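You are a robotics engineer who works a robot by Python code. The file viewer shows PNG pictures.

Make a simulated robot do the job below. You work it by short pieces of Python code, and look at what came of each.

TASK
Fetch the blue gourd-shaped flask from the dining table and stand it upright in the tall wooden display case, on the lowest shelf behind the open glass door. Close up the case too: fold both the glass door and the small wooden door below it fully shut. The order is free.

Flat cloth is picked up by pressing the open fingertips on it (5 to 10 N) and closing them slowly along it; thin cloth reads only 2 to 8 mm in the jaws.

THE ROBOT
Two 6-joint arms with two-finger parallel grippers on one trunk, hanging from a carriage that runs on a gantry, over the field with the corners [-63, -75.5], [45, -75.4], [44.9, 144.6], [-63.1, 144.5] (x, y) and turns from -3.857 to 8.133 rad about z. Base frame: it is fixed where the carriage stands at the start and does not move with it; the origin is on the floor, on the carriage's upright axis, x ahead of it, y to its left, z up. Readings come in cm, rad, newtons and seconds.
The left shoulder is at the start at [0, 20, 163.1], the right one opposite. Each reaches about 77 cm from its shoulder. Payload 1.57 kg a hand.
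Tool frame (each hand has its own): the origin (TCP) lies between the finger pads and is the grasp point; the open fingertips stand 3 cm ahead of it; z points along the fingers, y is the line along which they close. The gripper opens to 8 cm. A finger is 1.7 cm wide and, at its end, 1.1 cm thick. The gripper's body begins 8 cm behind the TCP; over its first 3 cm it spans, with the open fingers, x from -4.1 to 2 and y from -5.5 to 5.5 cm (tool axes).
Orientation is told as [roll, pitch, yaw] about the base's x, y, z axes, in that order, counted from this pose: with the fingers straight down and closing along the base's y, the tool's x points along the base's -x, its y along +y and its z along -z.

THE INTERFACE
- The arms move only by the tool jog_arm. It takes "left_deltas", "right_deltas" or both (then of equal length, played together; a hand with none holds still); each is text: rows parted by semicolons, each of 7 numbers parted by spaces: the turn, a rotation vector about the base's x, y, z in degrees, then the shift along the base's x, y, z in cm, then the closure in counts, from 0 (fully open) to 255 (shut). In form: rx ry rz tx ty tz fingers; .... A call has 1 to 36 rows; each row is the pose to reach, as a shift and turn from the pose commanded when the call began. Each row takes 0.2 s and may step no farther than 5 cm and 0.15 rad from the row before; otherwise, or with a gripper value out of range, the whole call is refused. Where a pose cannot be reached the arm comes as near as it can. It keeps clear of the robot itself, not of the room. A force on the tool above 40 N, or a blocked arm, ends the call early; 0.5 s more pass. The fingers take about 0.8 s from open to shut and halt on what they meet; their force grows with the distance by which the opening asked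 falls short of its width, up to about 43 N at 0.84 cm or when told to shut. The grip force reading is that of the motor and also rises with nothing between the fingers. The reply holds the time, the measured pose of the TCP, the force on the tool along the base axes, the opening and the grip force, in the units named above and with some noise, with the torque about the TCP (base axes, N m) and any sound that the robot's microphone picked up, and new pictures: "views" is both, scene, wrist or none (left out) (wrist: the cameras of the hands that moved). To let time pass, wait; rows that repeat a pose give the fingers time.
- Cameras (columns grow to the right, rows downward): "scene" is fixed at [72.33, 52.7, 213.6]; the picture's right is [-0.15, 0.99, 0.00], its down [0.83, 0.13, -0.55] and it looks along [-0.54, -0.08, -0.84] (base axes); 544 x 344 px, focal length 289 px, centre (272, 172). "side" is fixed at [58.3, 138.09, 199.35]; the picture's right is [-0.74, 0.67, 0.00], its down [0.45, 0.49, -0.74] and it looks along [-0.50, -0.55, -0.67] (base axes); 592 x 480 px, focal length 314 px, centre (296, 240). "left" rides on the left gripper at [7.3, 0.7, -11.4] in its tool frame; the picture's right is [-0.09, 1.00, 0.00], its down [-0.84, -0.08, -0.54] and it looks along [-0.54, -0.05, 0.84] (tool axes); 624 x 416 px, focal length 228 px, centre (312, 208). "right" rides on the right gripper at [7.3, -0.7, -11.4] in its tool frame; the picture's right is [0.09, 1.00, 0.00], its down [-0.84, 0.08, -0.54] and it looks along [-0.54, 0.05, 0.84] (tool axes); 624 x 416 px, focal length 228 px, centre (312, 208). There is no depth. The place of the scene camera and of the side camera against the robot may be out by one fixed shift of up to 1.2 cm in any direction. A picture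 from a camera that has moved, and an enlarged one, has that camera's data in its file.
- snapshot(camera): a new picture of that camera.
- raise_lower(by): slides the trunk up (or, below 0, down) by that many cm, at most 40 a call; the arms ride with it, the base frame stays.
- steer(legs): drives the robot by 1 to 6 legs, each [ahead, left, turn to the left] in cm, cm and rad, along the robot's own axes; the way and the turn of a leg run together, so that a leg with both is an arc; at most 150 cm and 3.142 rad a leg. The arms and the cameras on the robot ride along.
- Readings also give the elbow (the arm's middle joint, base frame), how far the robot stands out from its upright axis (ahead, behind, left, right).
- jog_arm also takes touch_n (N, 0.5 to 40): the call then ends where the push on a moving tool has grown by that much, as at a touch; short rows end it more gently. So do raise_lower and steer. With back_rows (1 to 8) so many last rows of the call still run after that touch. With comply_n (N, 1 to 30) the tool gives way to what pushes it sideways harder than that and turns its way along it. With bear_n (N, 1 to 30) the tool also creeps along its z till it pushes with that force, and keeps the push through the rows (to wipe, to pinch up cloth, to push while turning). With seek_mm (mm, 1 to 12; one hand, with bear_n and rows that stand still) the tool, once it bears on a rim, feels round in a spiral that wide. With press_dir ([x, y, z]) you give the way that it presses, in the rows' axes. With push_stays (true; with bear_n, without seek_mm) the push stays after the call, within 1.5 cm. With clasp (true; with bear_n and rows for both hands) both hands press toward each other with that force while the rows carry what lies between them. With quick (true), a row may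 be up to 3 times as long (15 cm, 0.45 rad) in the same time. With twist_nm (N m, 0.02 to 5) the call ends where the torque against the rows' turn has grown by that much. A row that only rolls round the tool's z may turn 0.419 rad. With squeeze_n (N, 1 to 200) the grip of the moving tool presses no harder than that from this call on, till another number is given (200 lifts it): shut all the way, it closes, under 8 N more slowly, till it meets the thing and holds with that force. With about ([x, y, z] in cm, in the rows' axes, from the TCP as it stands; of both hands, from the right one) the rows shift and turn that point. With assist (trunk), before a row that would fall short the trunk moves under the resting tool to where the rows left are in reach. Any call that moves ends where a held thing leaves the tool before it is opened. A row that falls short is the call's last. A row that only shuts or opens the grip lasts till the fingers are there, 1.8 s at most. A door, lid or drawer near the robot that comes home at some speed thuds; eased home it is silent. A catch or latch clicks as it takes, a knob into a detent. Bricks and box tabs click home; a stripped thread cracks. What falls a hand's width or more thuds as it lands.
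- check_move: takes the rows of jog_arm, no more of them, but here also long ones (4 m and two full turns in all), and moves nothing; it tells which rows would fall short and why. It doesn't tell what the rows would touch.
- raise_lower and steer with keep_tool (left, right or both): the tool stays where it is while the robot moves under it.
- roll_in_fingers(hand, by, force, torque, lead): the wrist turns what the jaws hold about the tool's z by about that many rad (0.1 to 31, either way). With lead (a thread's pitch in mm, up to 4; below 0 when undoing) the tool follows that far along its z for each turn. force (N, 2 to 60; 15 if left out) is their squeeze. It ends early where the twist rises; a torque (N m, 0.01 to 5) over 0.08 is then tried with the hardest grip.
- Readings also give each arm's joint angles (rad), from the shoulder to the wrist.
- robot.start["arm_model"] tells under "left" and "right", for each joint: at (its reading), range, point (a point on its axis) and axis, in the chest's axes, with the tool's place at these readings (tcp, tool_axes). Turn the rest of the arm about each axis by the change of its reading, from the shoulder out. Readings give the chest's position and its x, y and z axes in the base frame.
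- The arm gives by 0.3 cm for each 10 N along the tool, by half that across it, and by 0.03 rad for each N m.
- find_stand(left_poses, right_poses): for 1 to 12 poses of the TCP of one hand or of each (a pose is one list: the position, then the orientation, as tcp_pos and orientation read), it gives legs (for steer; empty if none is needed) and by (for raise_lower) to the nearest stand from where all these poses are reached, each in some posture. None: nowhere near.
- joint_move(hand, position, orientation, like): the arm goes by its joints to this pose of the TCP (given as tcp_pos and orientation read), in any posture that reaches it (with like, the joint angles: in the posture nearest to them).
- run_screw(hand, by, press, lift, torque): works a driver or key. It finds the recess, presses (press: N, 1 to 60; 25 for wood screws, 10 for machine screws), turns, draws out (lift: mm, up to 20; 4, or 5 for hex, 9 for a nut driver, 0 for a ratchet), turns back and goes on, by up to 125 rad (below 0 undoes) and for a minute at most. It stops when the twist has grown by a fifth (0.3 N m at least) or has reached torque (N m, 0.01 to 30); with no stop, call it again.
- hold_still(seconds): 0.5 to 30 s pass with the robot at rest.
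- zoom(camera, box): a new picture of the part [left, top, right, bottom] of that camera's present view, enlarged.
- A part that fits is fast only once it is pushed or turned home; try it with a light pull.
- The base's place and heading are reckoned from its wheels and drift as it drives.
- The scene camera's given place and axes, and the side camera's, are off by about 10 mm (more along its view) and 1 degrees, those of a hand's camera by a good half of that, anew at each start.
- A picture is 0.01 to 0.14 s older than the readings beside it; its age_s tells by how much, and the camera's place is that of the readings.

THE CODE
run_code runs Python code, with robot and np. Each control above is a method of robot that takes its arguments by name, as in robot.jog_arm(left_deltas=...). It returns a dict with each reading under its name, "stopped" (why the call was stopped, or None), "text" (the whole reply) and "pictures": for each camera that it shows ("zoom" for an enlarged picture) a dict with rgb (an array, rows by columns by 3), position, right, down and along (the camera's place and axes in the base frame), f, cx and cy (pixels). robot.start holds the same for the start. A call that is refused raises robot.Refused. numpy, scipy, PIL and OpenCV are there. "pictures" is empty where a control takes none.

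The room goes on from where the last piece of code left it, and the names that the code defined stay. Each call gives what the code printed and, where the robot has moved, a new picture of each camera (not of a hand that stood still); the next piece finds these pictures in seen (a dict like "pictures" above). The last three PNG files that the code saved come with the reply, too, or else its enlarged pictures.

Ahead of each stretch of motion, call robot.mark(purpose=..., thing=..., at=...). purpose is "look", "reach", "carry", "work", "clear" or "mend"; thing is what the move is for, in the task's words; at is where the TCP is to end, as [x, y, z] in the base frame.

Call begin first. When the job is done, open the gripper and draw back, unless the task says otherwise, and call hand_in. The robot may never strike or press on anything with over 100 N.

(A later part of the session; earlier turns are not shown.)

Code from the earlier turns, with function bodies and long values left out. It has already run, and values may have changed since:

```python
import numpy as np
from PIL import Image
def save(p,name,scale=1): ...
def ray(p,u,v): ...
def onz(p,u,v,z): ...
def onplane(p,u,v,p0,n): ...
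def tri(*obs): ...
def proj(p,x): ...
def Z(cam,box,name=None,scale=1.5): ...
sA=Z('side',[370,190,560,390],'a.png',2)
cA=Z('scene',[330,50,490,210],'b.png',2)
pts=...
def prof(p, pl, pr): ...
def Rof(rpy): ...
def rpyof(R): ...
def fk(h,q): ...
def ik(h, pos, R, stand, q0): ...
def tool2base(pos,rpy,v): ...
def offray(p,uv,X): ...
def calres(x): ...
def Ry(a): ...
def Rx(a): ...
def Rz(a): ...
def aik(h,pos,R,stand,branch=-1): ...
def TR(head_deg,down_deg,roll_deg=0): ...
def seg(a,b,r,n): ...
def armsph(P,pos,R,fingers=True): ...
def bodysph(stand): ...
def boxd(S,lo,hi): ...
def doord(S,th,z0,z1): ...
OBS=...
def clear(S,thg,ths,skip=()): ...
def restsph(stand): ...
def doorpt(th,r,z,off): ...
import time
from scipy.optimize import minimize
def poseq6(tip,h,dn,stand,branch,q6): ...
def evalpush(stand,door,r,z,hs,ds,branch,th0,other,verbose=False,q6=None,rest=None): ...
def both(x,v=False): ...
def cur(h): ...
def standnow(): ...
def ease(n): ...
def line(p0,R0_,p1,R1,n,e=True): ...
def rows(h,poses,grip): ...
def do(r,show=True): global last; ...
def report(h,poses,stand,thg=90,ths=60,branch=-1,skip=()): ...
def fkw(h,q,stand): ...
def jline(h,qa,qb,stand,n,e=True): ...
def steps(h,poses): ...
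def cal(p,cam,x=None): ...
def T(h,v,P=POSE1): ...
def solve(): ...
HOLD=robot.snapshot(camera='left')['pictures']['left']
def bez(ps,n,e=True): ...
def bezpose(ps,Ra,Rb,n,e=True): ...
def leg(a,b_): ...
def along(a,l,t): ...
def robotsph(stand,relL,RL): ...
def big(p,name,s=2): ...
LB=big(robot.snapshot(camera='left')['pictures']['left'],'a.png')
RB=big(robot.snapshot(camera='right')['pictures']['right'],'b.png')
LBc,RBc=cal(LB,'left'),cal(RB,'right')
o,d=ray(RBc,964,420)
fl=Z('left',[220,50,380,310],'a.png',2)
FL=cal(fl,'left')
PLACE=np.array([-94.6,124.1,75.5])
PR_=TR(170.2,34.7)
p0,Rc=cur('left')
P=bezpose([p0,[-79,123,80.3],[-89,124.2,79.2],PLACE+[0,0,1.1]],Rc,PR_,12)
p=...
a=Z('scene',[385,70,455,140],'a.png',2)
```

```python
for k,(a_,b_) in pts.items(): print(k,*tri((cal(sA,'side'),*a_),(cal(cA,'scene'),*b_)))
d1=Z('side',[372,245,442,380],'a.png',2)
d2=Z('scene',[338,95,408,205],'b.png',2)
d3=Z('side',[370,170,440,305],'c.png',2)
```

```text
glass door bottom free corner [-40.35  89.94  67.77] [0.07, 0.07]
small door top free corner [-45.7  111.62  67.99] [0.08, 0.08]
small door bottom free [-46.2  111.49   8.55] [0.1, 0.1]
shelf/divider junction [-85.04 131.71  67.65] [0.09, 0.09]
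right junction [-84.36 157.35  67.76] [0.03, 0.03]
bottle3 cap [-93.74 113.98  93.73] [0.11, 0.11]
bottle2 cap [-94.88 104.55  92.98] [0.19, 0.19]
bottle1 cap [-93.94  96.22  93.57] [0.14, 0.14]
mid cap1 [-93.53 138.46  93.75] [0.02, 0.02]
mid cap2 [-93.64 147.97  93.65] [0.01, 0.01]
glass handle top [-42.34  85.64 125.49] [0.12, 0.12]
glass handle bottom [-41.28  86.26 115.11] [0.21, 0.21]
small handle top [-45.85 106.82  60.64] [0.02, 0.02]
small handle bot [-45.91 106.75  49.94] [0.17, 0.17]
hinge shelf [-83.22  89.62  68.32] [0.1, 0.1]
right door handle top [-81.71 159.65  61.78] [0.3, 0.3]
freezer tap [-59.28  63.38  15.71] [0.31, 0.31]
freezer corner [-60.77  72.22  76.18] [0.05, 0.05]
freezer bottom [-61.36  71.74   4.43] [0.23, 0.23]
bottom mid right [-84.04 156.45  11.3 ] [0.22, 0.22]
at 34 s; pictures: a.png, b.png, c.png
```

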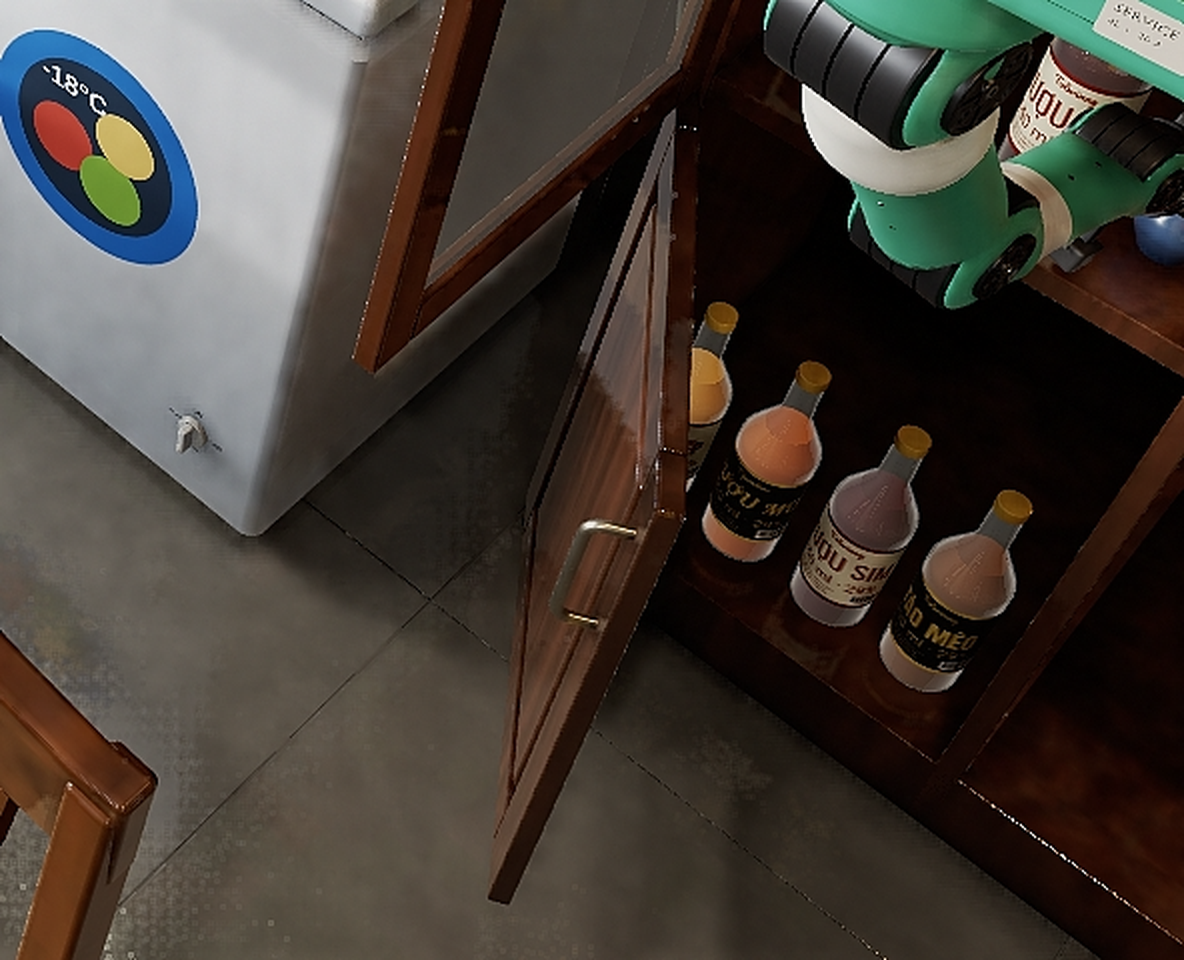

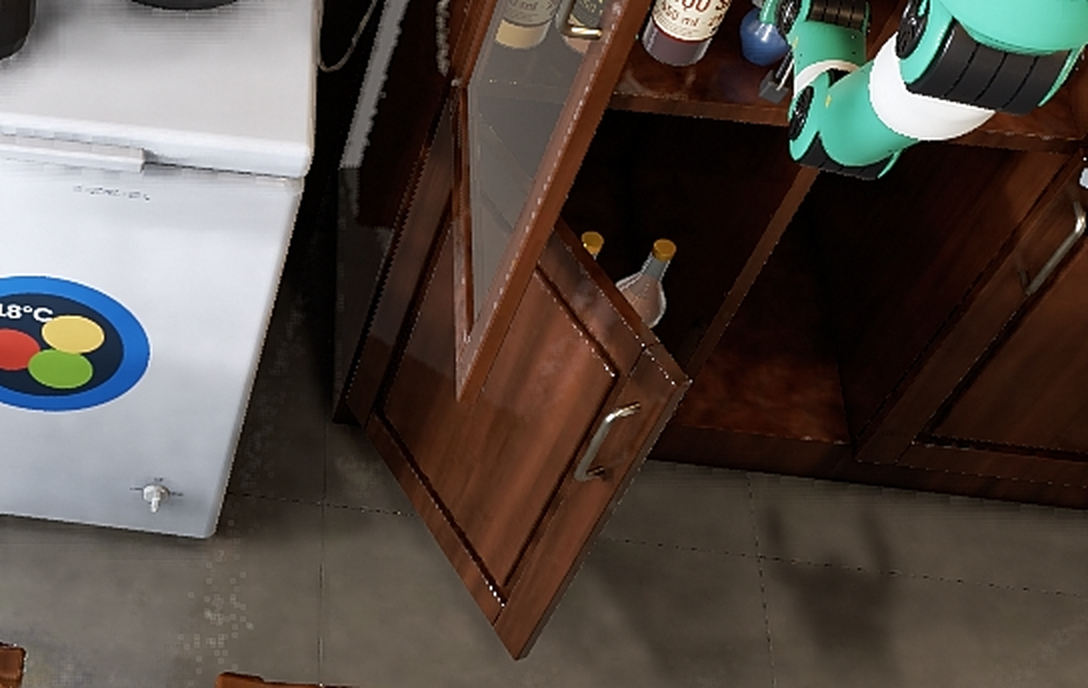

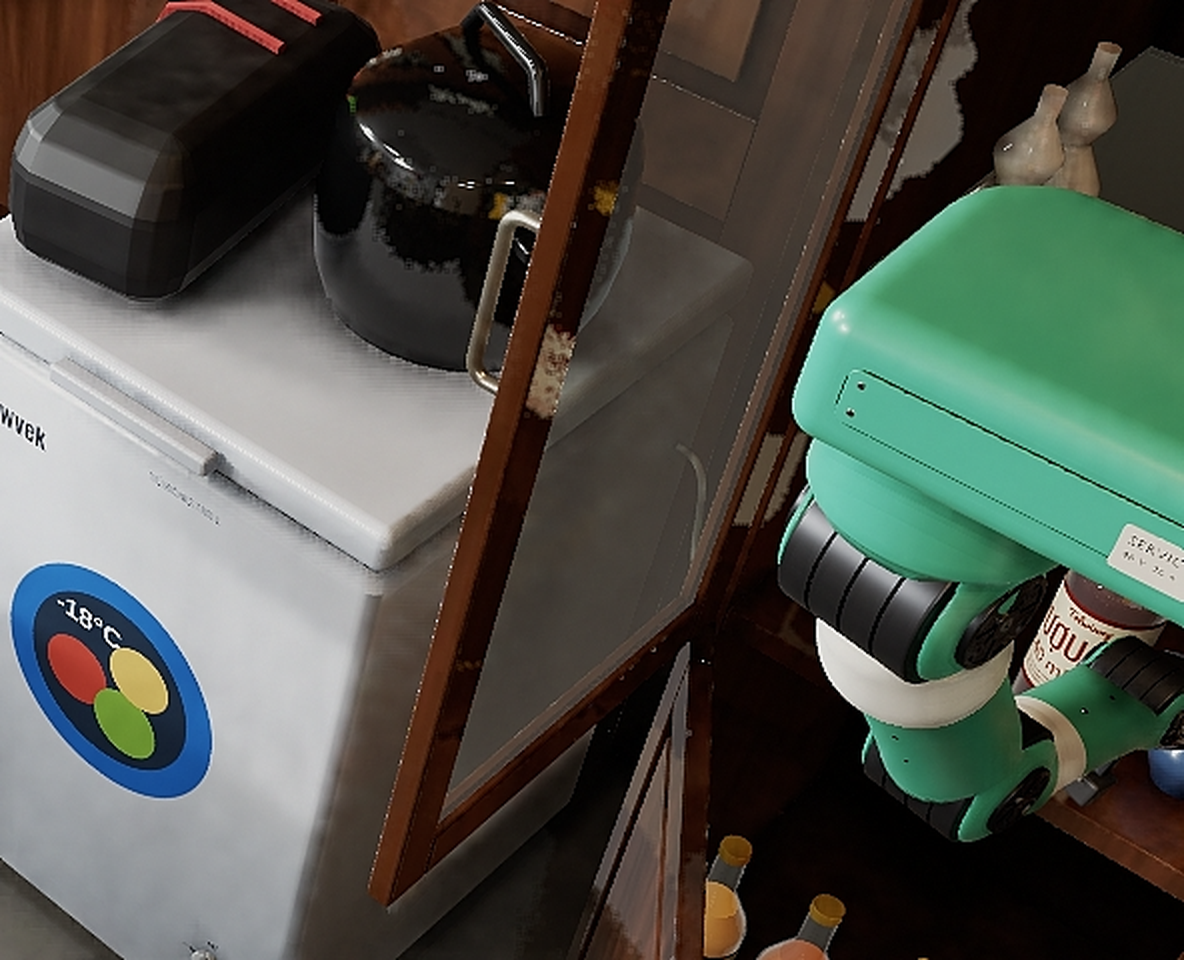

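```python
D1,D2,D3=cal(d1,'side'),cal(d2,'scene'),cal(d3,'side')
for k,a_,b_ in (('small top outer',(655,512),(676,385)),('small top inner',(682,518),(690,380)),('small joint outer',(661,450),(644,347)),('small bot outer',(488,898),(516,659)),('small bot inner',(508,904),(526,654)),
 ('handle top root',(634,533),(637,407)),('handle bot root',(596,622),(603,470)),('glass bot outer',(354,358),(458,402)),('glass bot inner',(374,374),(474,399)),('hinge bot outer',(523,517),(347,403))):
    print(k,*tri((D1,*a_),(D2,*b_)))
print('small top joint near hinge',onz(D1,679,127,67.3),onz(D1,697,129,67.3))
print('small top edge (outer)',[onz(D1,*uv,67.3) for uv in ((670,250),(661,450),(655,512))])
print('glass bottom inner edge',[onz(D1,*uv,67.7) for uv in ((374,374),(550,218),(680,103))])
print('right door face',onz(cal(cA,'scene'),760,300,67.5),onz(cal(cA,'scene'),1050,332,67.5),onz(cal(sA,'side'),997,683,67.5))
print('glass handle root',tri((D3,540,228),(cal(a,'scene'),250,102)))
```

```text
small top outer [-44.93 110.68  67.91] [0.16, 0.16]
small top inner [-45.93 112.18  67.78] [0.12, 0.12]
small joint outer [-49.87 108.05  67.54] [0.01, 0.01]
small bot outer [-44.95 110.69   9.8 ] [0.02, 0.02]
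small bot inner [-46.07 112.09   9.37] [0.05, 0.05]
handle top root [-47.27 109.27  61.08] [0.08, 0.08]
handle bot root [-47.06 109.34  49.62] [0.07, 0.07]
glass bot outer [-39.17  88.92  68.92] [0.06, 0.06]
glass bot inner [-39.74  90.56  68.5 ] [0.22, 0.22]
hinge bot outer [-82.93  89.27   7.2 ] [1.0, 1.0]
small top joint near hinge [-78.99  91.42  67.3 ] [-79.87  92.53  67.3 ]
small top edge (outer) [array([-66.89,  98.17,  67.3 ]), array([-50.05, 108.  ,  67.3 ]), array([-45.2 , 110.58,  67.3 ])]
glass bottom inner edge [array([-40.06,  90.33,  67.7 ]), array([-62.46,  90.21,  67.7 ]), array([-81.04,  90.12,  67.7 ])]
right door face [-84.03 158.17  67.5 ] [-83.45 201.42  67.5 ] [-84.25 157.44  67.5 ]
glass handle root (array([-40.56,  88.39, 127.11]), [0.22, 0.22])
at 34 s; pictures: none, as the robot has not moved
```

```python
HG=np.array([-84.1,88.6,0.])
def doord(S,th,z0,z1):
    d=np.array([np.sin(th),np.cos(th),0]); n=np.array([np.cos(th),-np.sin(th),0])
    L=np.c_[(S[:,:3]-HG)@d,(S[:,:3]-HG)@n,S[:,2],S[:,3]]
    hz=(49,61.7) if z1<100 else (114.5,128)
    return min(boxd(L,(0,-1.8,z0),(44.5,0,z1)),boxd(L,(41.2,0,hz[0]),(42.6,3.8,hz[1])))
OBS['caseR']=((-125,131,0),(-84,202,210)); OBS['caseL']=((-125,88,0),(-85.5,202,68))
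def par(f,v): return v[0]*(1-f)*(1-2*f)+v[1]*4*f*(1-f)+v[2]*f*(2*f-1)
def evalpush(stand,door,r,z,hs,ds,branch,th0,other,verbose=False,q6=None,rest=None):
    RS,BS=rest or restsph(stand); cost=0; qs=[]
    for th,off in [(th0,4)]+[(t,.8) for t in np.linspace(th0,0,10 if door=='glass' else 5)]:
        f=1-th/th0; h=par(f,hs); dn=par(f,ds)
        pos,R,q,P,m=poseq6(doorpt(th,r,z,off),h,dn,stand,branch,q6)
        A=armsph(P,pos,R,False); S=np.vstack([A,RS,BS])
        k,c_=clear(S,*( (th,other) if door=='glass' else (other,th)),skip=('chair1','table','helmet','freezer'))
        sc=np.min(np.linalg.norm(A[:,None,:3]-RS[None,:,:3],axis=2)-A[:,None,3]-RS[None,:,3])
        D=np.linalg.norm(P[2]-P[0]); rel=np.degrees(np.arccos(R[:,2]@np.array([-np.cos(np.radians(th)),np.sin(np.radians(th)),0])))
        cost+=max(0,D-(51.5 if th==0 else 52.5))**2+30*max(0,.15-m)+max(0,5.5-c_)**2*.3+max(0,5-sc)**2*.3+3*max(0,.3-abs(q[5]))+(1-np.cos(np.radians(rel)))*(.2 if th else 3)+max(0,rel-72)*.1
        qs.append(q)
        if verbose: print(round(th),pos,q,'D %.1f m %.2f rel %d'%(D,m,rel),k,c_,'self %.1f'%sc)
    return cost+0.5*np.sum(np.diff(qs,axis=0)**2)+.15*np.abs(np.diff(qs,axis=0)).sum()+.1*np.sum(np.array(qs[0])[[4,6]]**2)
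def both(x,v=False):
    s1_=(x[0],x[1],np.radians(x[2]),x[3]); rest=restsph(s1_)
    return evalpush(s1_,'small',x[11],64.5,x[12:15],x[15:18],-1,60.5,90,v,None,rest)+evalpush(s1_,'glass',41.7,x[4],x[5:8],x[8:11],1,90,0,v,0.,rest)+.01*x[4]
bnd=[(-35,5),(90,143),(150,230),(101,135),(74,108),(100,190),(100,200),(130,200),(-25,70),(-25,70),(-25,60),(30,42),(130,200),(130,200),(140,200),(15,70),(15,70),(15,70)]
sol=[]
for x0 in ([-23,131,192,109,78,156,125,150,-7,-8,2,37,187,168,168,35,33,35],[-22,130,190,108,95,150,116,152,-15,-8,0,37,187,168,168,35,33,35]):
    t=time.time(); s=minimize(both,x0,method='SLSQP',bounds=bnd,options=dict(maxiter=60,eps=.3))
    print(s.fun,s.x,time.time()-t); both(s.x,True); sol.append(s.x)
```

```text
6.231399867513864 [-21.21 132.44 190.92 101.02  86.26 159.98 128.17 150.1   -7.49  -8.45
   2.46  39.34 188.37 167.41 167.71  26.99  25.44  32.47] 36.88854122161865
60 [-45.25 104.88  65.86] [ 0.37 -0.6   0.    2.39  0.52 -0.81 -0.58] D 26.7 m 0.15 rel 71 small 6.1 self 24.7
60 [-46.82 107.66  65.86] [ 0.04 -0.58  0.    2.39  0.12 -0.71 -0.13] D 26.8 m 0.18 rel 71 small 4.8 self 24.9
45 [-52.84 115.44  65.77] [-0.25 -0.39  0.    2.25  0.03 -0.73 -0.03] D 29.8 m 0.23 rel 46 small 6.5 self 21.7
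30 [-60.95 121.59  65.79] [-0.37 -0.08  0.    2.    0.05 -0.79 -0.05] D 35.1 m 0.17 rel 30 small 8.5 self 18.1
15 [-70.5  125.67  65.9 ] [-0.41  0.27  0.    1.6   0.05 -0.79 -0.06] D 42.6 m 0.17 rel 27 small 9.6 self 20.1
0 [-80.83 127.4   66.11] [-0.42  0.72  0.    0.9  -0.02 -0.62  0.03] D 51.4 m 0.34 rel 34 small 8.6 self 21.3
90 [-39.61  83.58  85.87] [ 1.35  0.4   0.    1.69 -1.3   1.78  0.  ] D 41.1 m 0.23 rel 70 glass 9.3 self 24.9
90 [-39.61  86.78  85.87] [ 1.34  0.3   0.    1.84 -1.29  1.76  0.  ] D 38.3 m 0.25 rel 70 glass 7.8 self 24.9
80 [-40.37  93.49  85.8 ] [ 1.25  0.22  0.    1.94 -1.2   1.83  0.  ] D 36.4 m 0.18 rel 48 glass 8.5 self 24.9
70 [-42.4  100.18  85.77] [ 1.09  0.13  0.    2.05 -1.19  1.81  0.  ] D 34.1 m 0.20 rel 30 glass 9.4 self 24.9
60 [-45.58 106.59  85.77] [ 0.85  0.06  0.    2.14 -1.26  1.71  0.  ] D 32.2 m 0.30 rel 15 glass 10.2 self 24.9
50 [-49.77 112.49  85.79] [ 0.57  0.04  0.    2.17 -1.4   1.54  0.  ] D 31.6 m 0.39 rel 8 glass 7.4 self 24.9
40 [-54.86 117.69  85.85] [ 0.3   0.1   0.    2.13 -1.56  1.35  0.  ] D 32.5 m 0.44 rel 14 glass 8.8 self 24.9
30 [-60.66 122.01  85.94] [ 0.08  0.2   0.    2.02 -1.74  1.17  0.  ] D 34.8 m 0.55 rel 21 glass 9.5 self 24.9
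20 [-67.02 125.35  86.06] [-0.08  0.34  0.    1.85 -1.93  1.01  0.  ] D 38.0 m 0.71 rel 26 glass 9.0 self 24.9
10 [-73.75 127.62  86.21] [-0.2   0.5   0.    1.64 -2.15  0.84  0.  ] D 41.8 m 0.72 rel 29 glass 8.6 self 24.9
0 [-80.7  128.81  86.39] [-0.3   0.68  0.    1.37 -2.42  0.65  0.  ] D 46.1 m 0.44 rel 29 glass 8.5 self 24.9
6.3361218220018936 [-22.22 129.75 187.09 103.46  98.57 151.29 117.15 148.96 -15.82  -8.67
  -0.16  39.57 187.7  167.59 167.95  32.82  28.5   34.2 ] 6.962528228759766
60 [-45.19 104.94  66.13] [ 0.23 -0.69  0.    2.42  0.27 -0.76 -0.31] D 26.1 m 0.15 rel 71 small 6.2 self 24.9
60 [-46.77 107.73  66.13] [-0.16 -0.64  0.    2.4  -0.21 -0.78  0.24] D 26.5 m 0.16 rel 71 small 5.0 self 24.9
45 [-52.77 115.6   65.97] [-0.41 -0.43  0.    2.25 -0.25 -0.78  0.28] D 29.9 m 0.18 rel 48 small 6.5 self 20.1
30 [-60.9  121.81  65.93] [-0.46 -0.12  0.    1.99 -0.15 -0.8   0.16] D 35.4 m 0.16 rel 33 small 8.3 self 16.5
15 [-70.49 125.93  66.  ] [-0.46  0.23  0.    1.59 -0.09 -0.78  0.1 ] D 42.7 m 0.18 rel 30 small 9.4 self 18.4
0 [-80.87 127.65  66.19] [-0.44  0.68  0.    0.91 -0.15 -0.62  0.18] D 51.4 m 0.34 rel 36 small 8.5 self 20.3
90 [-39.87  83.21  97.75] [ 1.42  0.5   0.    1.8  -1.05  1.71  0.  ] D 39.0 m 0.29 rel 62 glass 9.5 self 24.9
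90 [-39.87  86.41  97.75] [ 1.41  0.41  0.    1.96 -1.04  1.68  0.  ] D 36.0 m 0.33 rel 62 glass 7.4 self 24.9
80 [-40.73  93.11  97.82] [ 1.3   0.37  0.    2.07 -0.96  1.73  0.  ] D 33.7 m 0.28 rel 40 glass 8.6 self 24.9
70 [-42.84  99.8   97.9 ] [ 1.11  0.32  0.    2.2  -0.97  1.7   0.  ] D 30.9 m 0.31 rel 21 glass 9.7 self 24.9
60 [-46.06 106.24  97.98] [ 0.86  0.29  0.    2.3  -1.09  1.63  0.  ] D 28.8 m 0.27 rel 11 glass 8.5 self 24.9
50 [-50.27 112.17  98.07] [ 0.59  0.3   0.    2.33 -1.29  1.54  0.  ] D 28.2 m 0.24 rel 15 glass 5.6 self 24.9
40 [-55.31 117.39  98.16] [ 0.33  0.36  0.    2.27 -1.53  1.44  0.  ] D 29.4 m 0.29 rel 23 glass 7.2 self 24.9
30 [-61.05 121.74  98.25] [ 0.12  0.44  0.    2.16 -1.76  1.33  0.  ] D 31.8 m 0.40 rel 30 glass 8.0 self 24.9
20 [-67.3  125.11  98.35] [-0.04  0.54  0.    2.01 -2.01  1.21  0.  ] D 34.9 m 0.55 rel 33 glass 7.6 self 24.9
10 [-73.91 127.45  98.45] [-0.18  0.64  0.    1.83 -2.29  1.05  0.  ] D 38.4 m 0.57 rel 33 glass 7.5 self 24.9
0 [-80.73 128.75  98.56] [-0.3   0.77  0.    1.6  -2.64  0.86  0.  ] D 42.6 m 0.22 rel 31 glass 7.9 self 24.9
at 34 s; pictures: none, as the robot has not moved
```

```python
robot.mark(purpose='clear',thing='blue gourd-shaped flask',at=[-65.8,111.3,84.3])
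r=do(robot.jog_arm(left_deltas='0 0 0 0 0 0 62'))
b=Z('right',[420,120,520,250],'b.png',2)
```

```text
time_s: 34.6
left_tcp_pos: [-94.71, 124.07, 75.71]
left_orientation: [-0.001, -0.964, 2.973]
left_wrist_force: [1.0, -0.4, 0.0]
left_mean force: [-0.11, -0.14, -0.13]
left_moment: [-0.04, 0.0, -0.02]
left_opening: 6.05
left_finger_force: 0.1
left_joint angles: [-0.19, 0.478, 0.0, 0.909, 0.0, -0.422, 0.002]
left_elbow: [-54.44, 117.49, 96.39]
right_tcp_pos: [-66.26, 153.68, 80.78]
right_orientation: [0.004, -0.991, -3.13]
right_wrist_force: [0.1, 0.4, -0.3]
right_mean force: [0.15, -0.23, -0.25]
right_moment: [0.0, -0.01, -0.01]
right_opening: 7.98
right_finger_force: 0.1
right_joint angles: [0.014, -0.604, 0.0, 2.241, 0.019, -0.646, -0.019]
right_elbow: [-23.69, 154.24, 94.63]
left joints allow a turn about the tool's z of: [2.967, -2.967]
trunk travel left (down, up): [-21.5, 42.1]
robot x, y, heading: [-37.8, 134.25, -3.122]
stands out: [60.5, 20.1, 27.3, 26.4]
chest position: [-37.86, 134.06, 121.43]
chest axes: [[-0.9998, -0.0184, 0.0], [0.0184, -0.9998, 0.0], [0.0, 0.0, 1.0]]
at 35 s; pictures: scene, left, side, b.png
```

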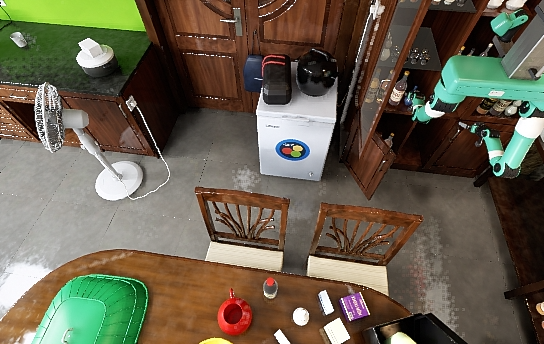

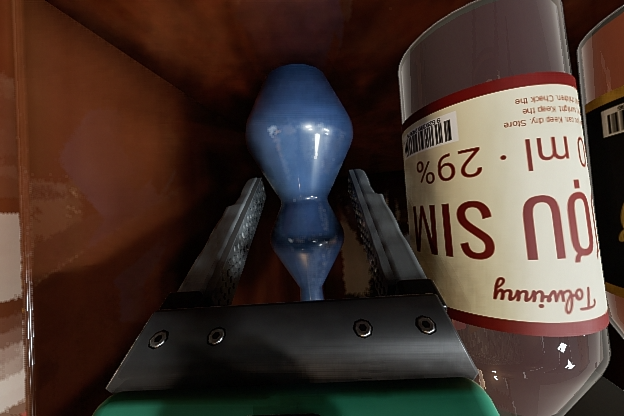

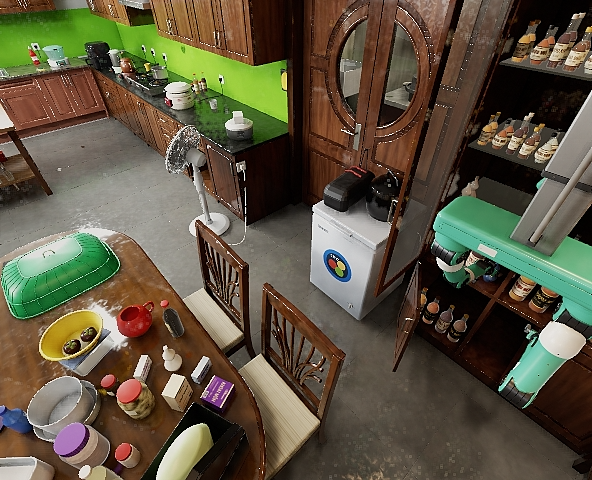

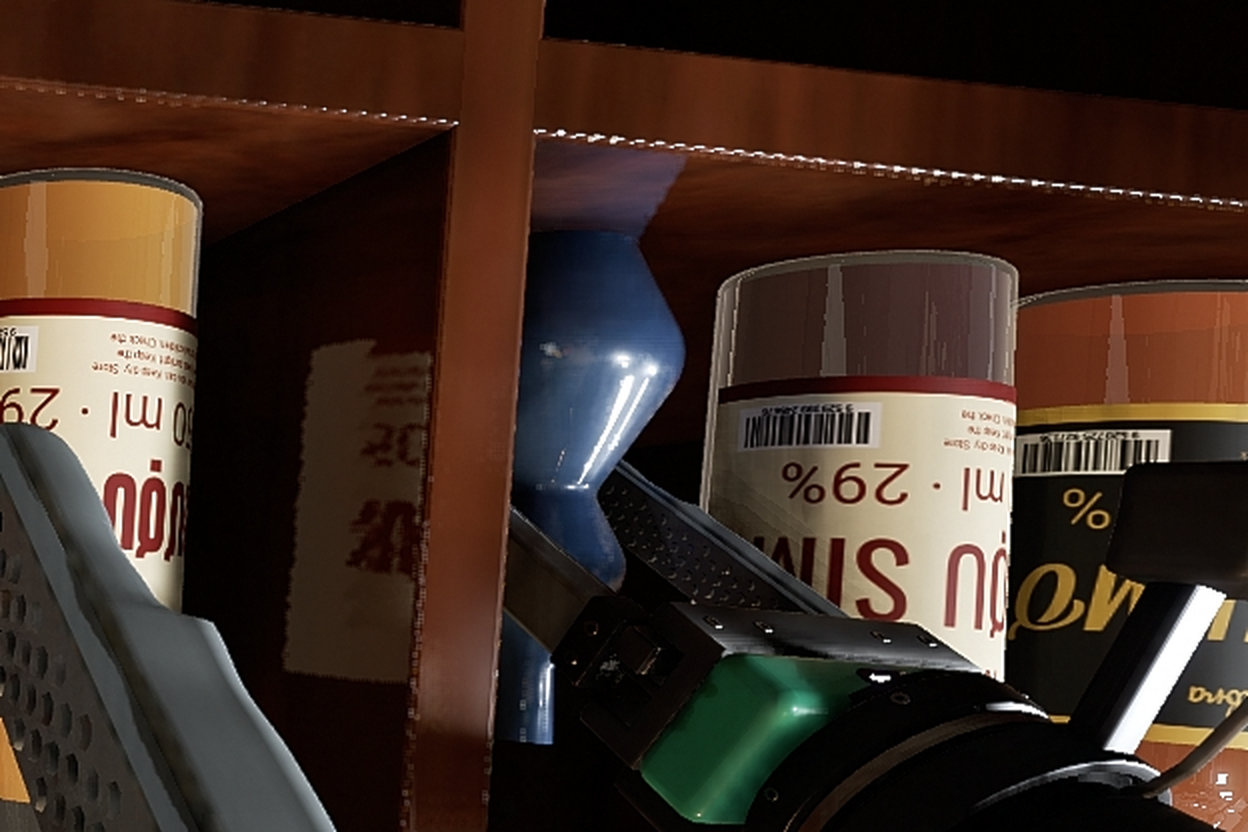

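```python
ST2=(-21.2,132.0,np.radians(190.5),102.5)
x=sol[0].copy(); x[:4]=(ST2[0],ST2[1],190.5,ST2[3]); x[11]=38.5; x[4]=87; x[15:18]=(28,26,32)
print(both(x,True))
Rp=TR(186,28); prep=doorpt(60.5,38.5,64.5,5.0)-3*Rp[:,2]
qpre=aik('left',prep,Rp,ST2)[0]; print(prep,qpre)
s1_=standnow()
def torel(p,R,s): return Rz(-s[2])@(p-[s[0],s[1],s[3]]),Rz(-s[2])@R
def toworld(p,R,s): return Rz(s[2])@p+[s[0],s[1],s[3]],Rz(s[2])@R
relp,relR=torel(prep,Rp,ST2); pe,Re=toworld(relp,relR,s1_)
p0,Rc=cur('left')
P=bezpose([p0,p0-Rc[:,2]*9,[-79,121.5,80.5],pe],Rc,Re,13)
for p,R in P:
    q,Pj,ov,m=aik('left',p,R,s1_); print(p,q,round(m,2),'tip',p+3*R[:,2],clear(armsph(Pj,p,R),90,60.5,('caseR',)))
g=[62]*5+list(np.linspace(90,255,6))+[255]*2
print(steps('left',P),robot.check_move(left_deltas=rows('left',P,g))['text'])
l=leg((s1_[0],s1_[1],s1_[2]%(2*np.pi)),ST2[:3]); print(l)
def allsph(s):
    p,R=toworld(relp,relR,s); q,Pj,_,_=aik('left',p,R,s); return np.vstack([armsph(Pj,p,R),*restsph(s)])
for t in np.linspace(0,1,5): s=(*along(s1_,l,t),s1_[3]); print(np.array(s),clear(allsph(s),90,60.5),doord(allsph(s),np.pi/2,68,205))
for z in np.linspace(s1_[3],ST2[3],5): s=(*ST2[:3],z); print(z,clear(allsph(s),90,60.5),boxd(allsph(s),*OBS['chair2']))
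```

```text
60 [-46.   104.46  65.91] [ 0.34 -0.57  0.    2.34  0.48 -0.77 -0.54] D 27.9 m 0.19 rel 71 small 5.5 self 24.9
60 [-47.58 107.25  65.91] [ 0.03 -0.55  0.    2.33  0.09 -0.7  -0.1 ] D 28.1 m 0.24 rel 71 small 4.1 self 24.9
45 [-53.45 114.85  65.82] [-0.23 -0.37  0.    2.19  0.05 -0.71 -0.05] D 31.1 m 0.25 rel 46 small 6.1 self 21.8
30 [-61.38 120.87  65.82] [-0.35 -0.08  0.    1.94  0.07 -0.75 -0.07] D 36.3 m 0.21 rel 31 small 8.4 self 18.5
15 [-70.72 124.87  65.91] [-0.4   0.26  0.    1.55  0.07 -0.73 -0.07] D 43.4 m 0.23 rel 28 small 9.6 self 20.1
0 [-80.81 126.56  66.09] [-0.41  0.71  0.    0.85 -0.01 -0.54  0.02] D 51.9 m 0.42 rel 34 small 8.6 self 21.3
90 [-39.61  83.58  86.61] [ 1.36  0.37  0.    1.69 -1.3   1.79  0.  ] D 41.0 m 0.22 rel 70 glass 9.3 self 24.9
90 [-39.61  86.78  86.61] [ 1.35  0.28  0.    1.84 -1.29  1.77  0.  ] D 38.2 m 0.24 rel 70 glass 7.8 self 24.9
80 [-40.37  93.49  86.54] [ 1.26  0.2   0.    1.94 -1.2   1.84  0.  ] D 36.4 m 0.17 rel 48 glass 8.5 self 24.9
70 [-42.4  100.18  86.51] [ 1.1   0.1   0.    2.05 -1.19  1.82  0.  ] D 34.1 m 0.19 rel 30 glass 9.4 self 24.9
60 [-45.58 106.59  86.51] [ 0.86  0.03  0.    2.14 -1.27  1.71  0.  ] D 32.3 m 0.29 rel 15 glass 9.9 self 24.9
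50 [-49.77 112.49  86.53] [ 0.57  0.02  0.    2.17 -1.4   1.54  0.  ] D 31.7 m 0.40 rel 8 glass 7.2 self 24.9
40 [-54.86 117.69  86.59] [ 0.3   0.07  0.    2.12 -1.57  1.34  0.  ] D 32.7 m 0.44 rel 14 glass 8.7 self 24.9
30 [-60.66 122.01  86.68] [ 0.07  0.18  0.    2.01 -1.74  1.16  0.  ] D 35.0 m 0.56 rel 21 glass 9.6 self 24.9
20 [-67.02 125.35  86.8 ] [-0.09  0.32  0.    1.85 -1.93  0.99  0.  ] D 38.2 m 0.72 rel 26 glass 9.0 self 24.9
10 [-73.75 127.62  86.95] [-0.21  0.48  0.    1.64 -2.14  0.82  0.  ] D 42.0 m 0.72 rel 29 glass 8.7 self 24.9
0 [-80.7  128.81  87.13] [-0.3   0.67  0.    1.36 -2.42  0.63  0.  ] D 46.3 m 0.45 rel 29 glass 8.5 self 24.9
6.754858552698535
[-45.49 103.48  65.91] [ 0.51 -0.55  0.    2.33  0.68 -0.9  -0.77]
[-93.68 123.89  76.4 ] [-0.2   0.43  0.    1.03 -0.02 -0.48  0.03] 0.48 tip [-96.12 124.3   74.7 ] ('caseL', np.float64(5.8))
[-92.29 123.65  77.2 ] [-0.2   0.36  0.    1.17 -0.04 -0.55  0.04] 0.41 tip [-94.74 124.04  75.52] ('caseL', np.float64(6.6))
[-90.58 123.31  78.04] [-0.2   0.28  0.    1.32 -0.05 -0.61  0.06] 0.35 tip [-93.05 123.69  76.38] ('caseL', np.float64(7.4))
[-88.58 122.86  78.84] [-0.21  0.2   0.    1.46 -0.06 -0.66  0.08] 0.3 tip [-91.07 123.21  77.21] ('caseL', np.float64(8.3))
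[-86.33 122.24  79.58] [-0.21  0.12  0.    1.59 -0.08 -0.7   0.09] 0.26 tip [-88.84 122.56  77.97] ('caseL', np.float64(9.0))
[-83.86 121.39  80.25] [-0.2   0.03  0.    1.72 -0.08 -0.73  0.09] 0.23 tip [-86.39 121.69  78.67] ('caseL', np.float64(9.7))
[-81.22 120.27  80.89] [-0.18 -0.07  0.    1.85 -0.07 -0.75  0.08] 0.21 tip [-83.77 120.55  79.34] ('caseL', np.float64(10.6))
[-78.47 118.86  81.52] [-0.15 -0.17  0.    1.96 -0.04 -0.75  0.05] 0.21 tip [-81.04 119.11  80.  ] ('caseL', np.float64(12.1))
[-75.68 117.18  82.17] [-0.09 -0.27  0.    2.07  0.02 -0.75 -0.02] 0.21 tip [-78.27 117.4   80.68] ('caseL', np.float64(14.0))
[-72.96 115.29  82.86] [ 0.   -0.37  0.    2.16  0.13 -0.74 -0.15] 0.22 tip [-75.57 115.49  81.4 ] ('small', np.float64(13.9))
[-70.42 113.32  83.58] [ 0.14 -0.45  0.    2.23  0.3  -0.75 -0.34] 0.21 tip [-73.05 113.51  82.13] ('small', np.float64(13.2))
[-68.21 111.45  84.26] [ 0.32 -0.52  0.    2.29  0.51 -0.8  -0.57] 0.16 tip [-70.85 111.62  82.83] ('small', np.float64(13.1))
[-66.48 109.88  84.84] [ 0.51 -0.55  0.    2.33  0.68 -0.9  -0.77] 0.06 tip [-69.12 110.04  83.43] ('glass', np.float64(12.8))
(np.float64(3.3828959907150424), np.float64(0.015529132369989177)) every row is in reach
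[-16.384081313752084, 3.7404499571206364, 0.16366691786961152]
[-37.86 134.06  -3.12 121.43] ('glass', np.float64(12.8)) 12.780640581436417
[-33.73 133.29  -3.08 121.43] ('glass', np.float64(11.2)) 11.207422933787669
[-29.57 132.69  -3.04 121.43] ('glass', np.float64(9.9)) 9.851964389683445
[-25.39 132.26  -3.   121.43] ('glass', np.float64(8.7)) 8.716533912434542
[-21.2  132.    -2.96 121.43] ('glass', np.float64(8.2)) 8.223040892081068
121.43 ('glass', np.float64(8.2)) 13.678478824094903
116.6975 ('glass', np.float64(8.2)) 13.678478824094903
111.965 ('small', np.float64(6.9)) 13.678478824094903
107.2325 ('small', np.float64(4.1)) 13.678478824094903
102.5 ('small', np.float64(2.6)) 13.678478824094903
at 35 s; pictures: scene, side
```

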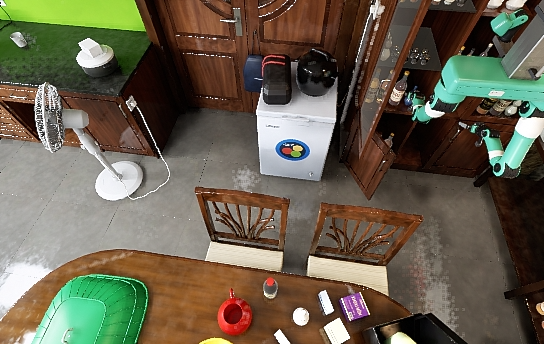

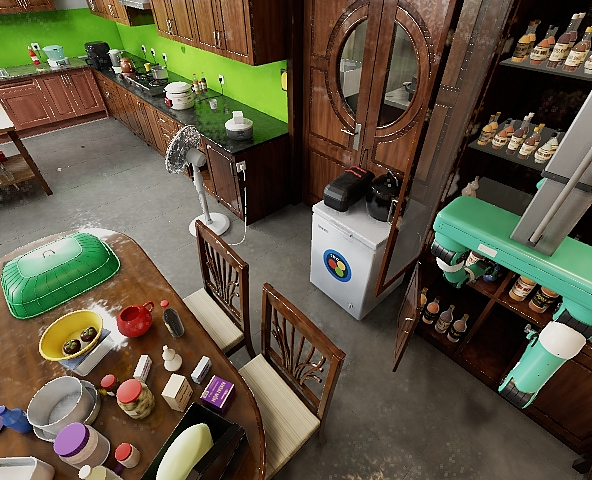

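```python
Rp=TR(188.5,26.5); prep=doorpt(60.5,38.5,64.5,5.0)-3*Rp[:,2]
print(aik('left',prep,Rp,ST2)[0])
relp,relR=torel(prep,Rp,ST2); pe,Re=toworld(relp,relR,s1_)
P=bezpose([p0,p0-Rc[:,2]*9,[-79,121.5,80.5],pe],Rc,Re,13)
robot.mark(purpose='clear',thing='blue gourd-shaped flask',at=[round(float(v),1) for v in pe])
r=do(robot.jog_arm(left_deltas=rows('left',P,g),views='wrist'))
LC=big(r['pictures']['left'],'a.png')
if r['stopped'] is None:
    robot.mark(purpose='reach',thing='small wooden door',at=[round(float(v),1) for v in prep])
    s_=standnow(); r=do(robot.steer(legs=[leg((s_[0],s_[1],s_[2]%(2*np.pi)),ST2[:3])]))
```

```text
[ 0.44 -0.58  0.    2.32  0.63 -0.78 -0.7 ]
time_s: 37.8
left_tcp_pos: [-66.07, 109.92, 85.03]
left_orientation: [0.003, -1.113, 3.116]
left_wrist_force: [-0.1, 0.3, -0.7]
left_moment: [0.02, 0.0, 0.02]
left_opening: 3.05
left_finger_force: 0.1
left_joint angles: [0.483, -0.592, 0.0, 2.32, 0.677, -0.798, -0.763]
left_elbow: [-25.25, 121.23, 94.56]
right_tcp_pos: [-66.27, 153.67, 80.78]
right_orientation: [0.003, -0.991, -3.13]
right_wrist_force: [0.5, -0.2, 0.8]
right_moment: [0.01, 0.03, 0.0]
right_opening: 7.98
right_finger_force: 0.0
right_joint angles: [0.014, -0.604, 0.0, 2.241, 0.017, -0.646, -0.019]
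right_elbow: [-23.69, 154.24, 94.63]
left joints allow a turn about the tool's z of: [2.269, -3.665]
trunk travel left (down, up): [-21.5, 42.1]
robot x, y, heading: [-37.8, 134.25, -3.122]
stands out: [31.9, 20.1, 29.6, 26.3]
chest position: [-37.87, 134.05, 121.43]
chest axes: [[-0.9998, -0.0184, 0.0001], [0.0184, -0.9998, 0.0001], [0.0001, 0.0001, 1.0]]
time_s: 39.7
left_tcp_pos: [-45.54, 103.57, 84.95]
left_orientation: [0.001, -1.109, -2.999]
left_wrist_force: [0.0, 0.3, 0.7]
left_moment: [-0.04, 0.02, -0.01]
left_opening: 0.01
left_finger_force: 33.2
left_joint angles: [0.473, -0.59, 0.0, 2.32, 0.658, -0.792, -0.742]
left_elbow: [-7.02, 120.93, 94.36]
right_tcp_pos: [-52.73, 146.73, 80.54]
right_orientation: [0.005, -0.992, -2.968]
right_wrist_force: [-0.4, -0.8, -0.8]
right_moment: [-0.02, 0.04, -0.01]
right_opening: 7.98
right_finger_force: 0.1
right_joint angles: [0.014, -0.604, 0.0, 2.241, 0.019, -0.648, -0.019]
right_elbow: [-10.83, 153.89, 94.66]
trunk travel left (down, up): [-21.5, 42.1]
robot x, y, heading: [-21.46, 131.9, -2.959]
stands out: [31.8, 20.1, 29.6, 26.3]
chest position: [-21.56, 131.9, 121.63]
chest axes: [[-0.9836, -0.1802, -0.0002], [0.1802, -0.9836, 0.0001], [-0.0002, 0.0, 1.0]]
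at 40 s; pictures: scene, right, left, side, a.png
```

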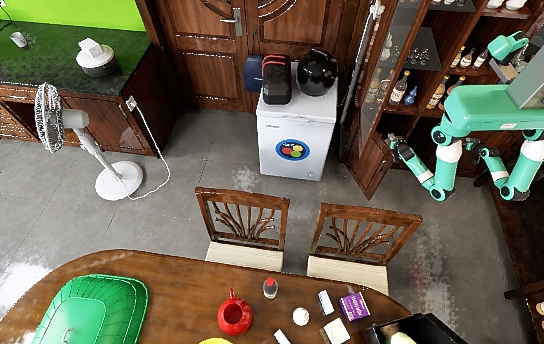

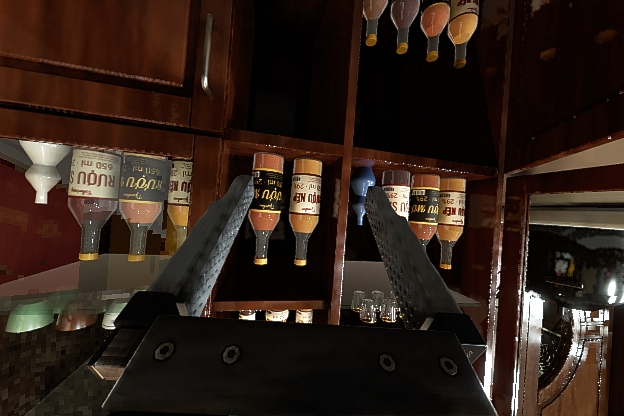

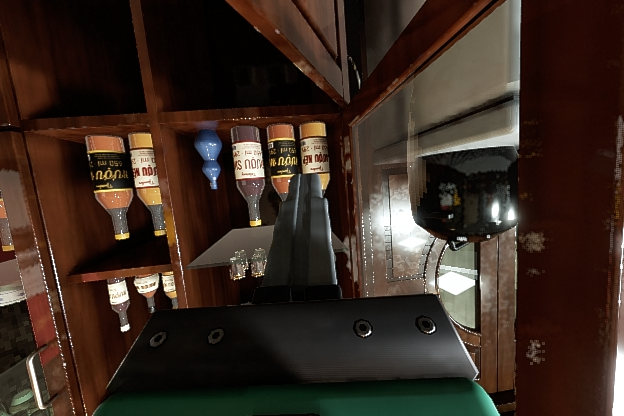

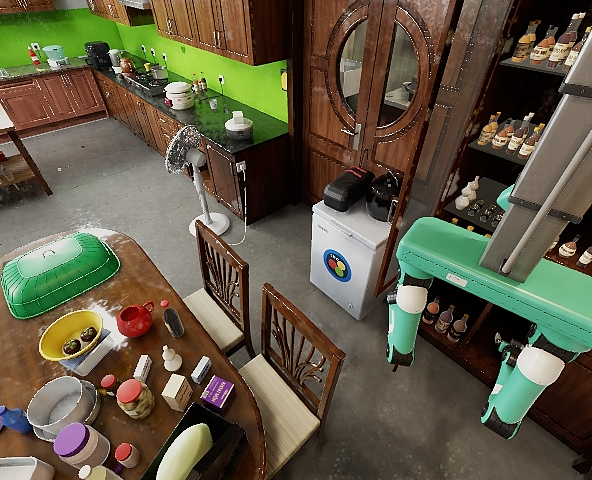

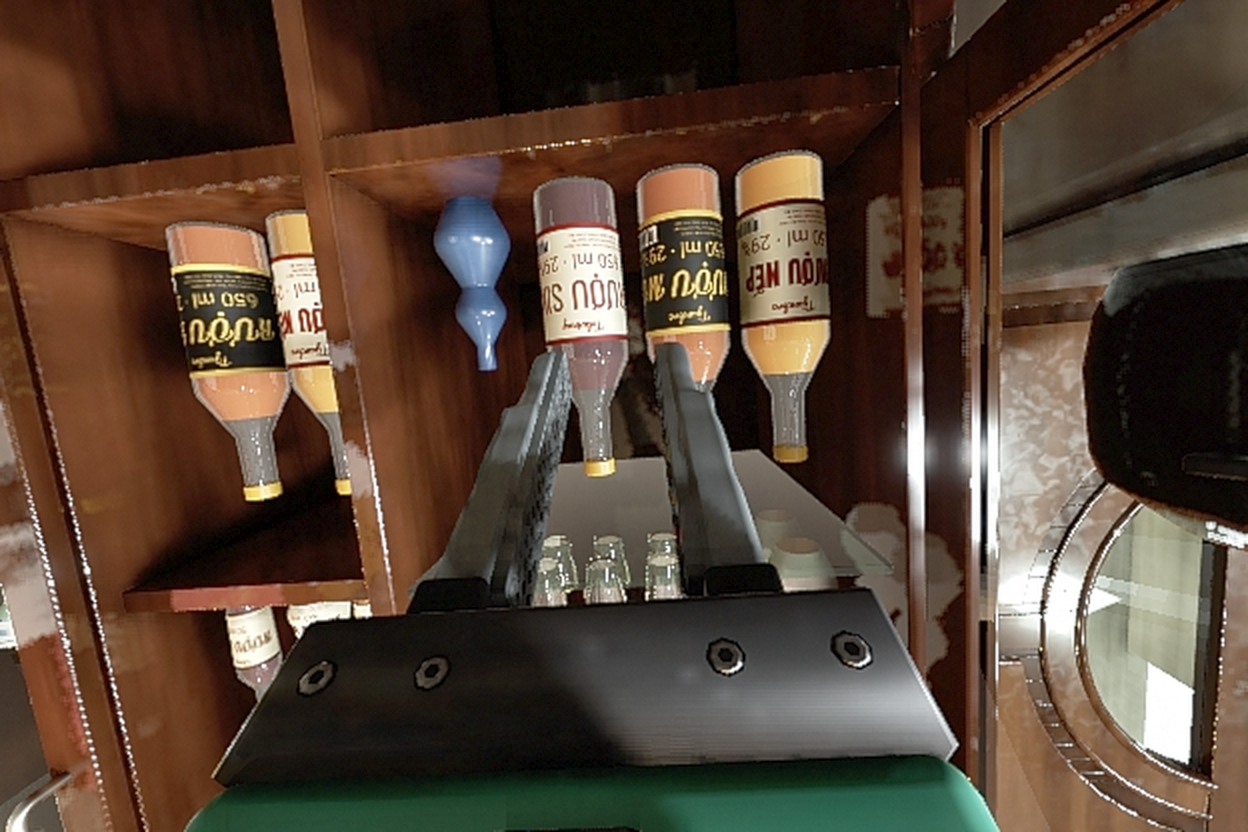

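```python
import cv2
def overlay(p,cam,segs,name):
    pc=cal(p,cam); im=(255*(p['rgb']/255.)**.6).astype(np.uint8).copy()
    for A,B,col in segs:
        for X in np.linspace(A,B,40):
            if (X-pc['position'])@pc['along']>3:
                u,v=proj(pc,X)
                if abs(u)<5000 and abs(v)<5000: cv2.circle(im,(int(round(u)),int(round(v))),1,col,-1)
    Image.fromarray(im).save(name)
def doorsegs(thg,ths):
    S=[]
    for th,z0,z1,col in ((ths,9,67.3,(0,255,0)),(thg,68,160,(0,255,255))):
        for off in (0,-1.8):
            zz=z1 if z1<100 else z0
            S+= [(doorpt(th,0,zz,off),doorpt(th,44.5,zz,off),col),(doorpt(th,44.5,z0,off),doorpt(th,44.5,z1,off),col)]
        S.append((doorpt(th,39,z0,0),doorpt(th,39,z1,0),(255,255,0)))
    return S
LD=big(seen['left'],None); overlay(LD,'left',doorsegs(90,60.5),'a.png')
sc=Z('scene',[340,90,440,205],None,2); overlay(sc,'scene',doorsegs(90,60.5)+[(cur('left')[0],cur('left')[0]+3*cur('left')[1][:,2],(255,0,255))],'b.png')
```

```text
at 40 s; pictures: a.png, b.png
```

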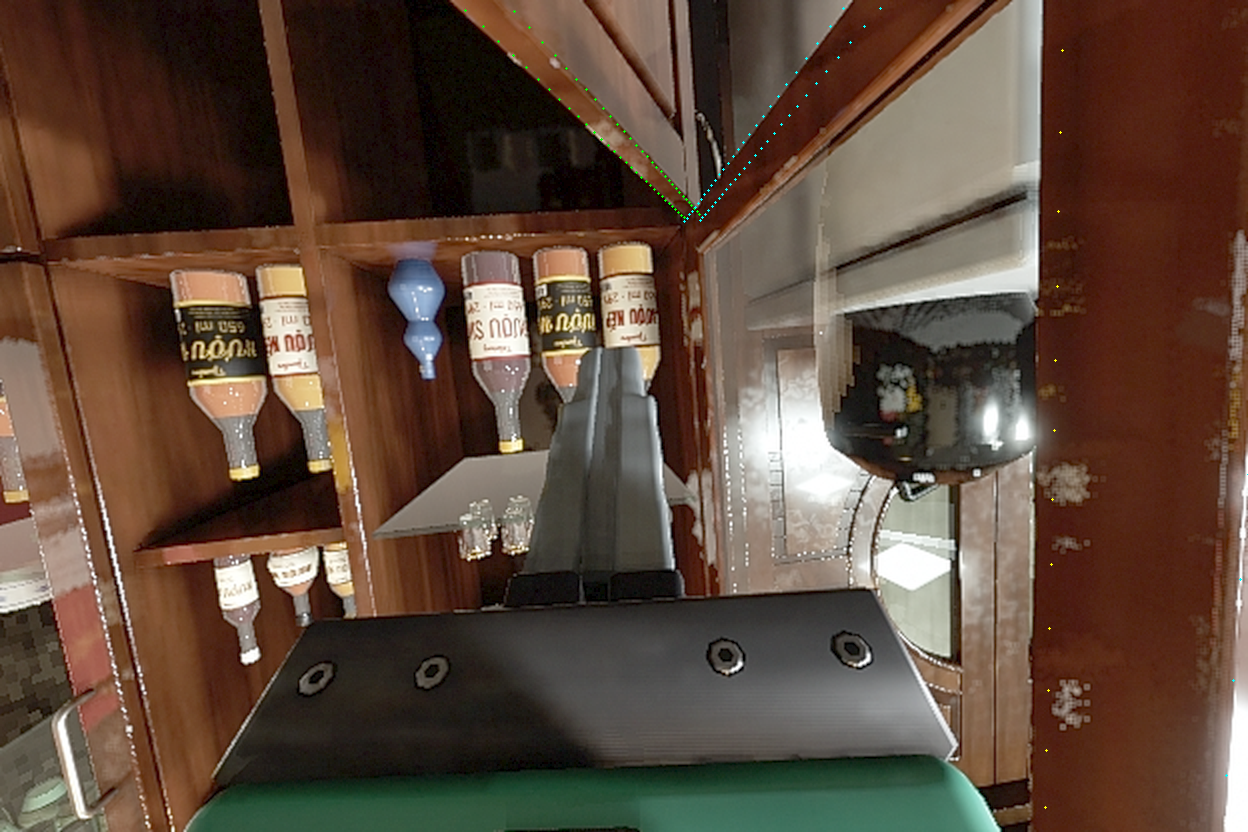

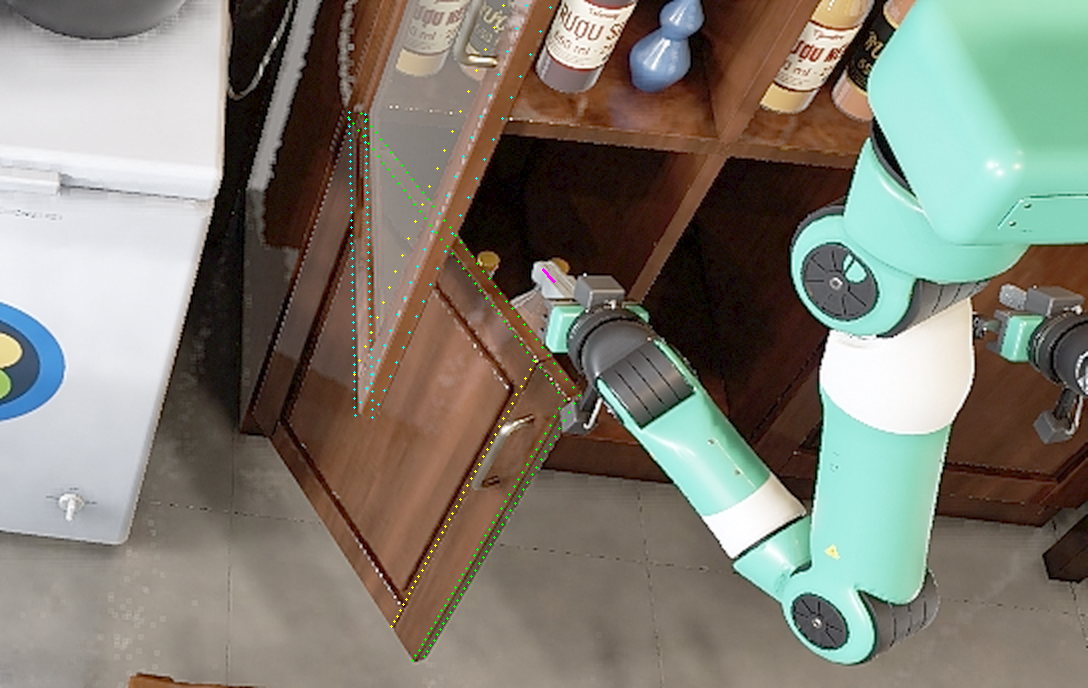

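```python
robot.mark(purpose='reach',thing='small wooden door',at=[-45.5,103.6,65.9])
r=do(robot.raise_lower(by=-19.1))
LE=big(robot.snapshot(camera='left')['pictures']['left'],None); overlay(LE,'left',doorsegs(90,60.5),'a.png')
```

```text
time_s: 42.5
left_tcp_pos: [-45.55, 103.65, 65.89]
left_orientation: [0.001, -1.11, -2.997]
left_wrist_force: [0.8, -1.1, -0.5]
left_moment: [-0.01, 0.0, 0.03]
left_opening: 0.01
left_finger_force: 32.8
left_joint angles: [0.468, -0.59, 0.0, 2.313, 0.658, -0.784, -0.742]
left_elbow: [-6.61, 120.75, 75.38]
right_tcp_pos: [-52.75, 146.62, 61.66]
right_orientation: [0.005, -0.992, -2.966]
right_wrist_force: [0.5, -0.4, -0.5]
right_moment: [-0.02, 0.03, 0.02]
right_opening: 7.98
right_finger_force: 0.2
right_joint angles: [0.014, -0.602, 0.0, 2.236, 0.017, -0.642, -0.019]
right_elbow: [-10.98, 154.21, 75.87]
trunk travel left (down, up): [-2.4, 61.2]
robot x, y, heading: [-21.42, 131.9, -2.959]
stands out: [31.9, 20.0, 29.5, 26.4]
chest position: [-21.53, 132.11, 102.77]
chest axes: [[-0.9836, -0.1804, 0.0], [0.1804, -0.9836, 0.0], [0.0, 0.0, 1.0]]
at 43 s; pictures: scene, right, left, side, a.png
```

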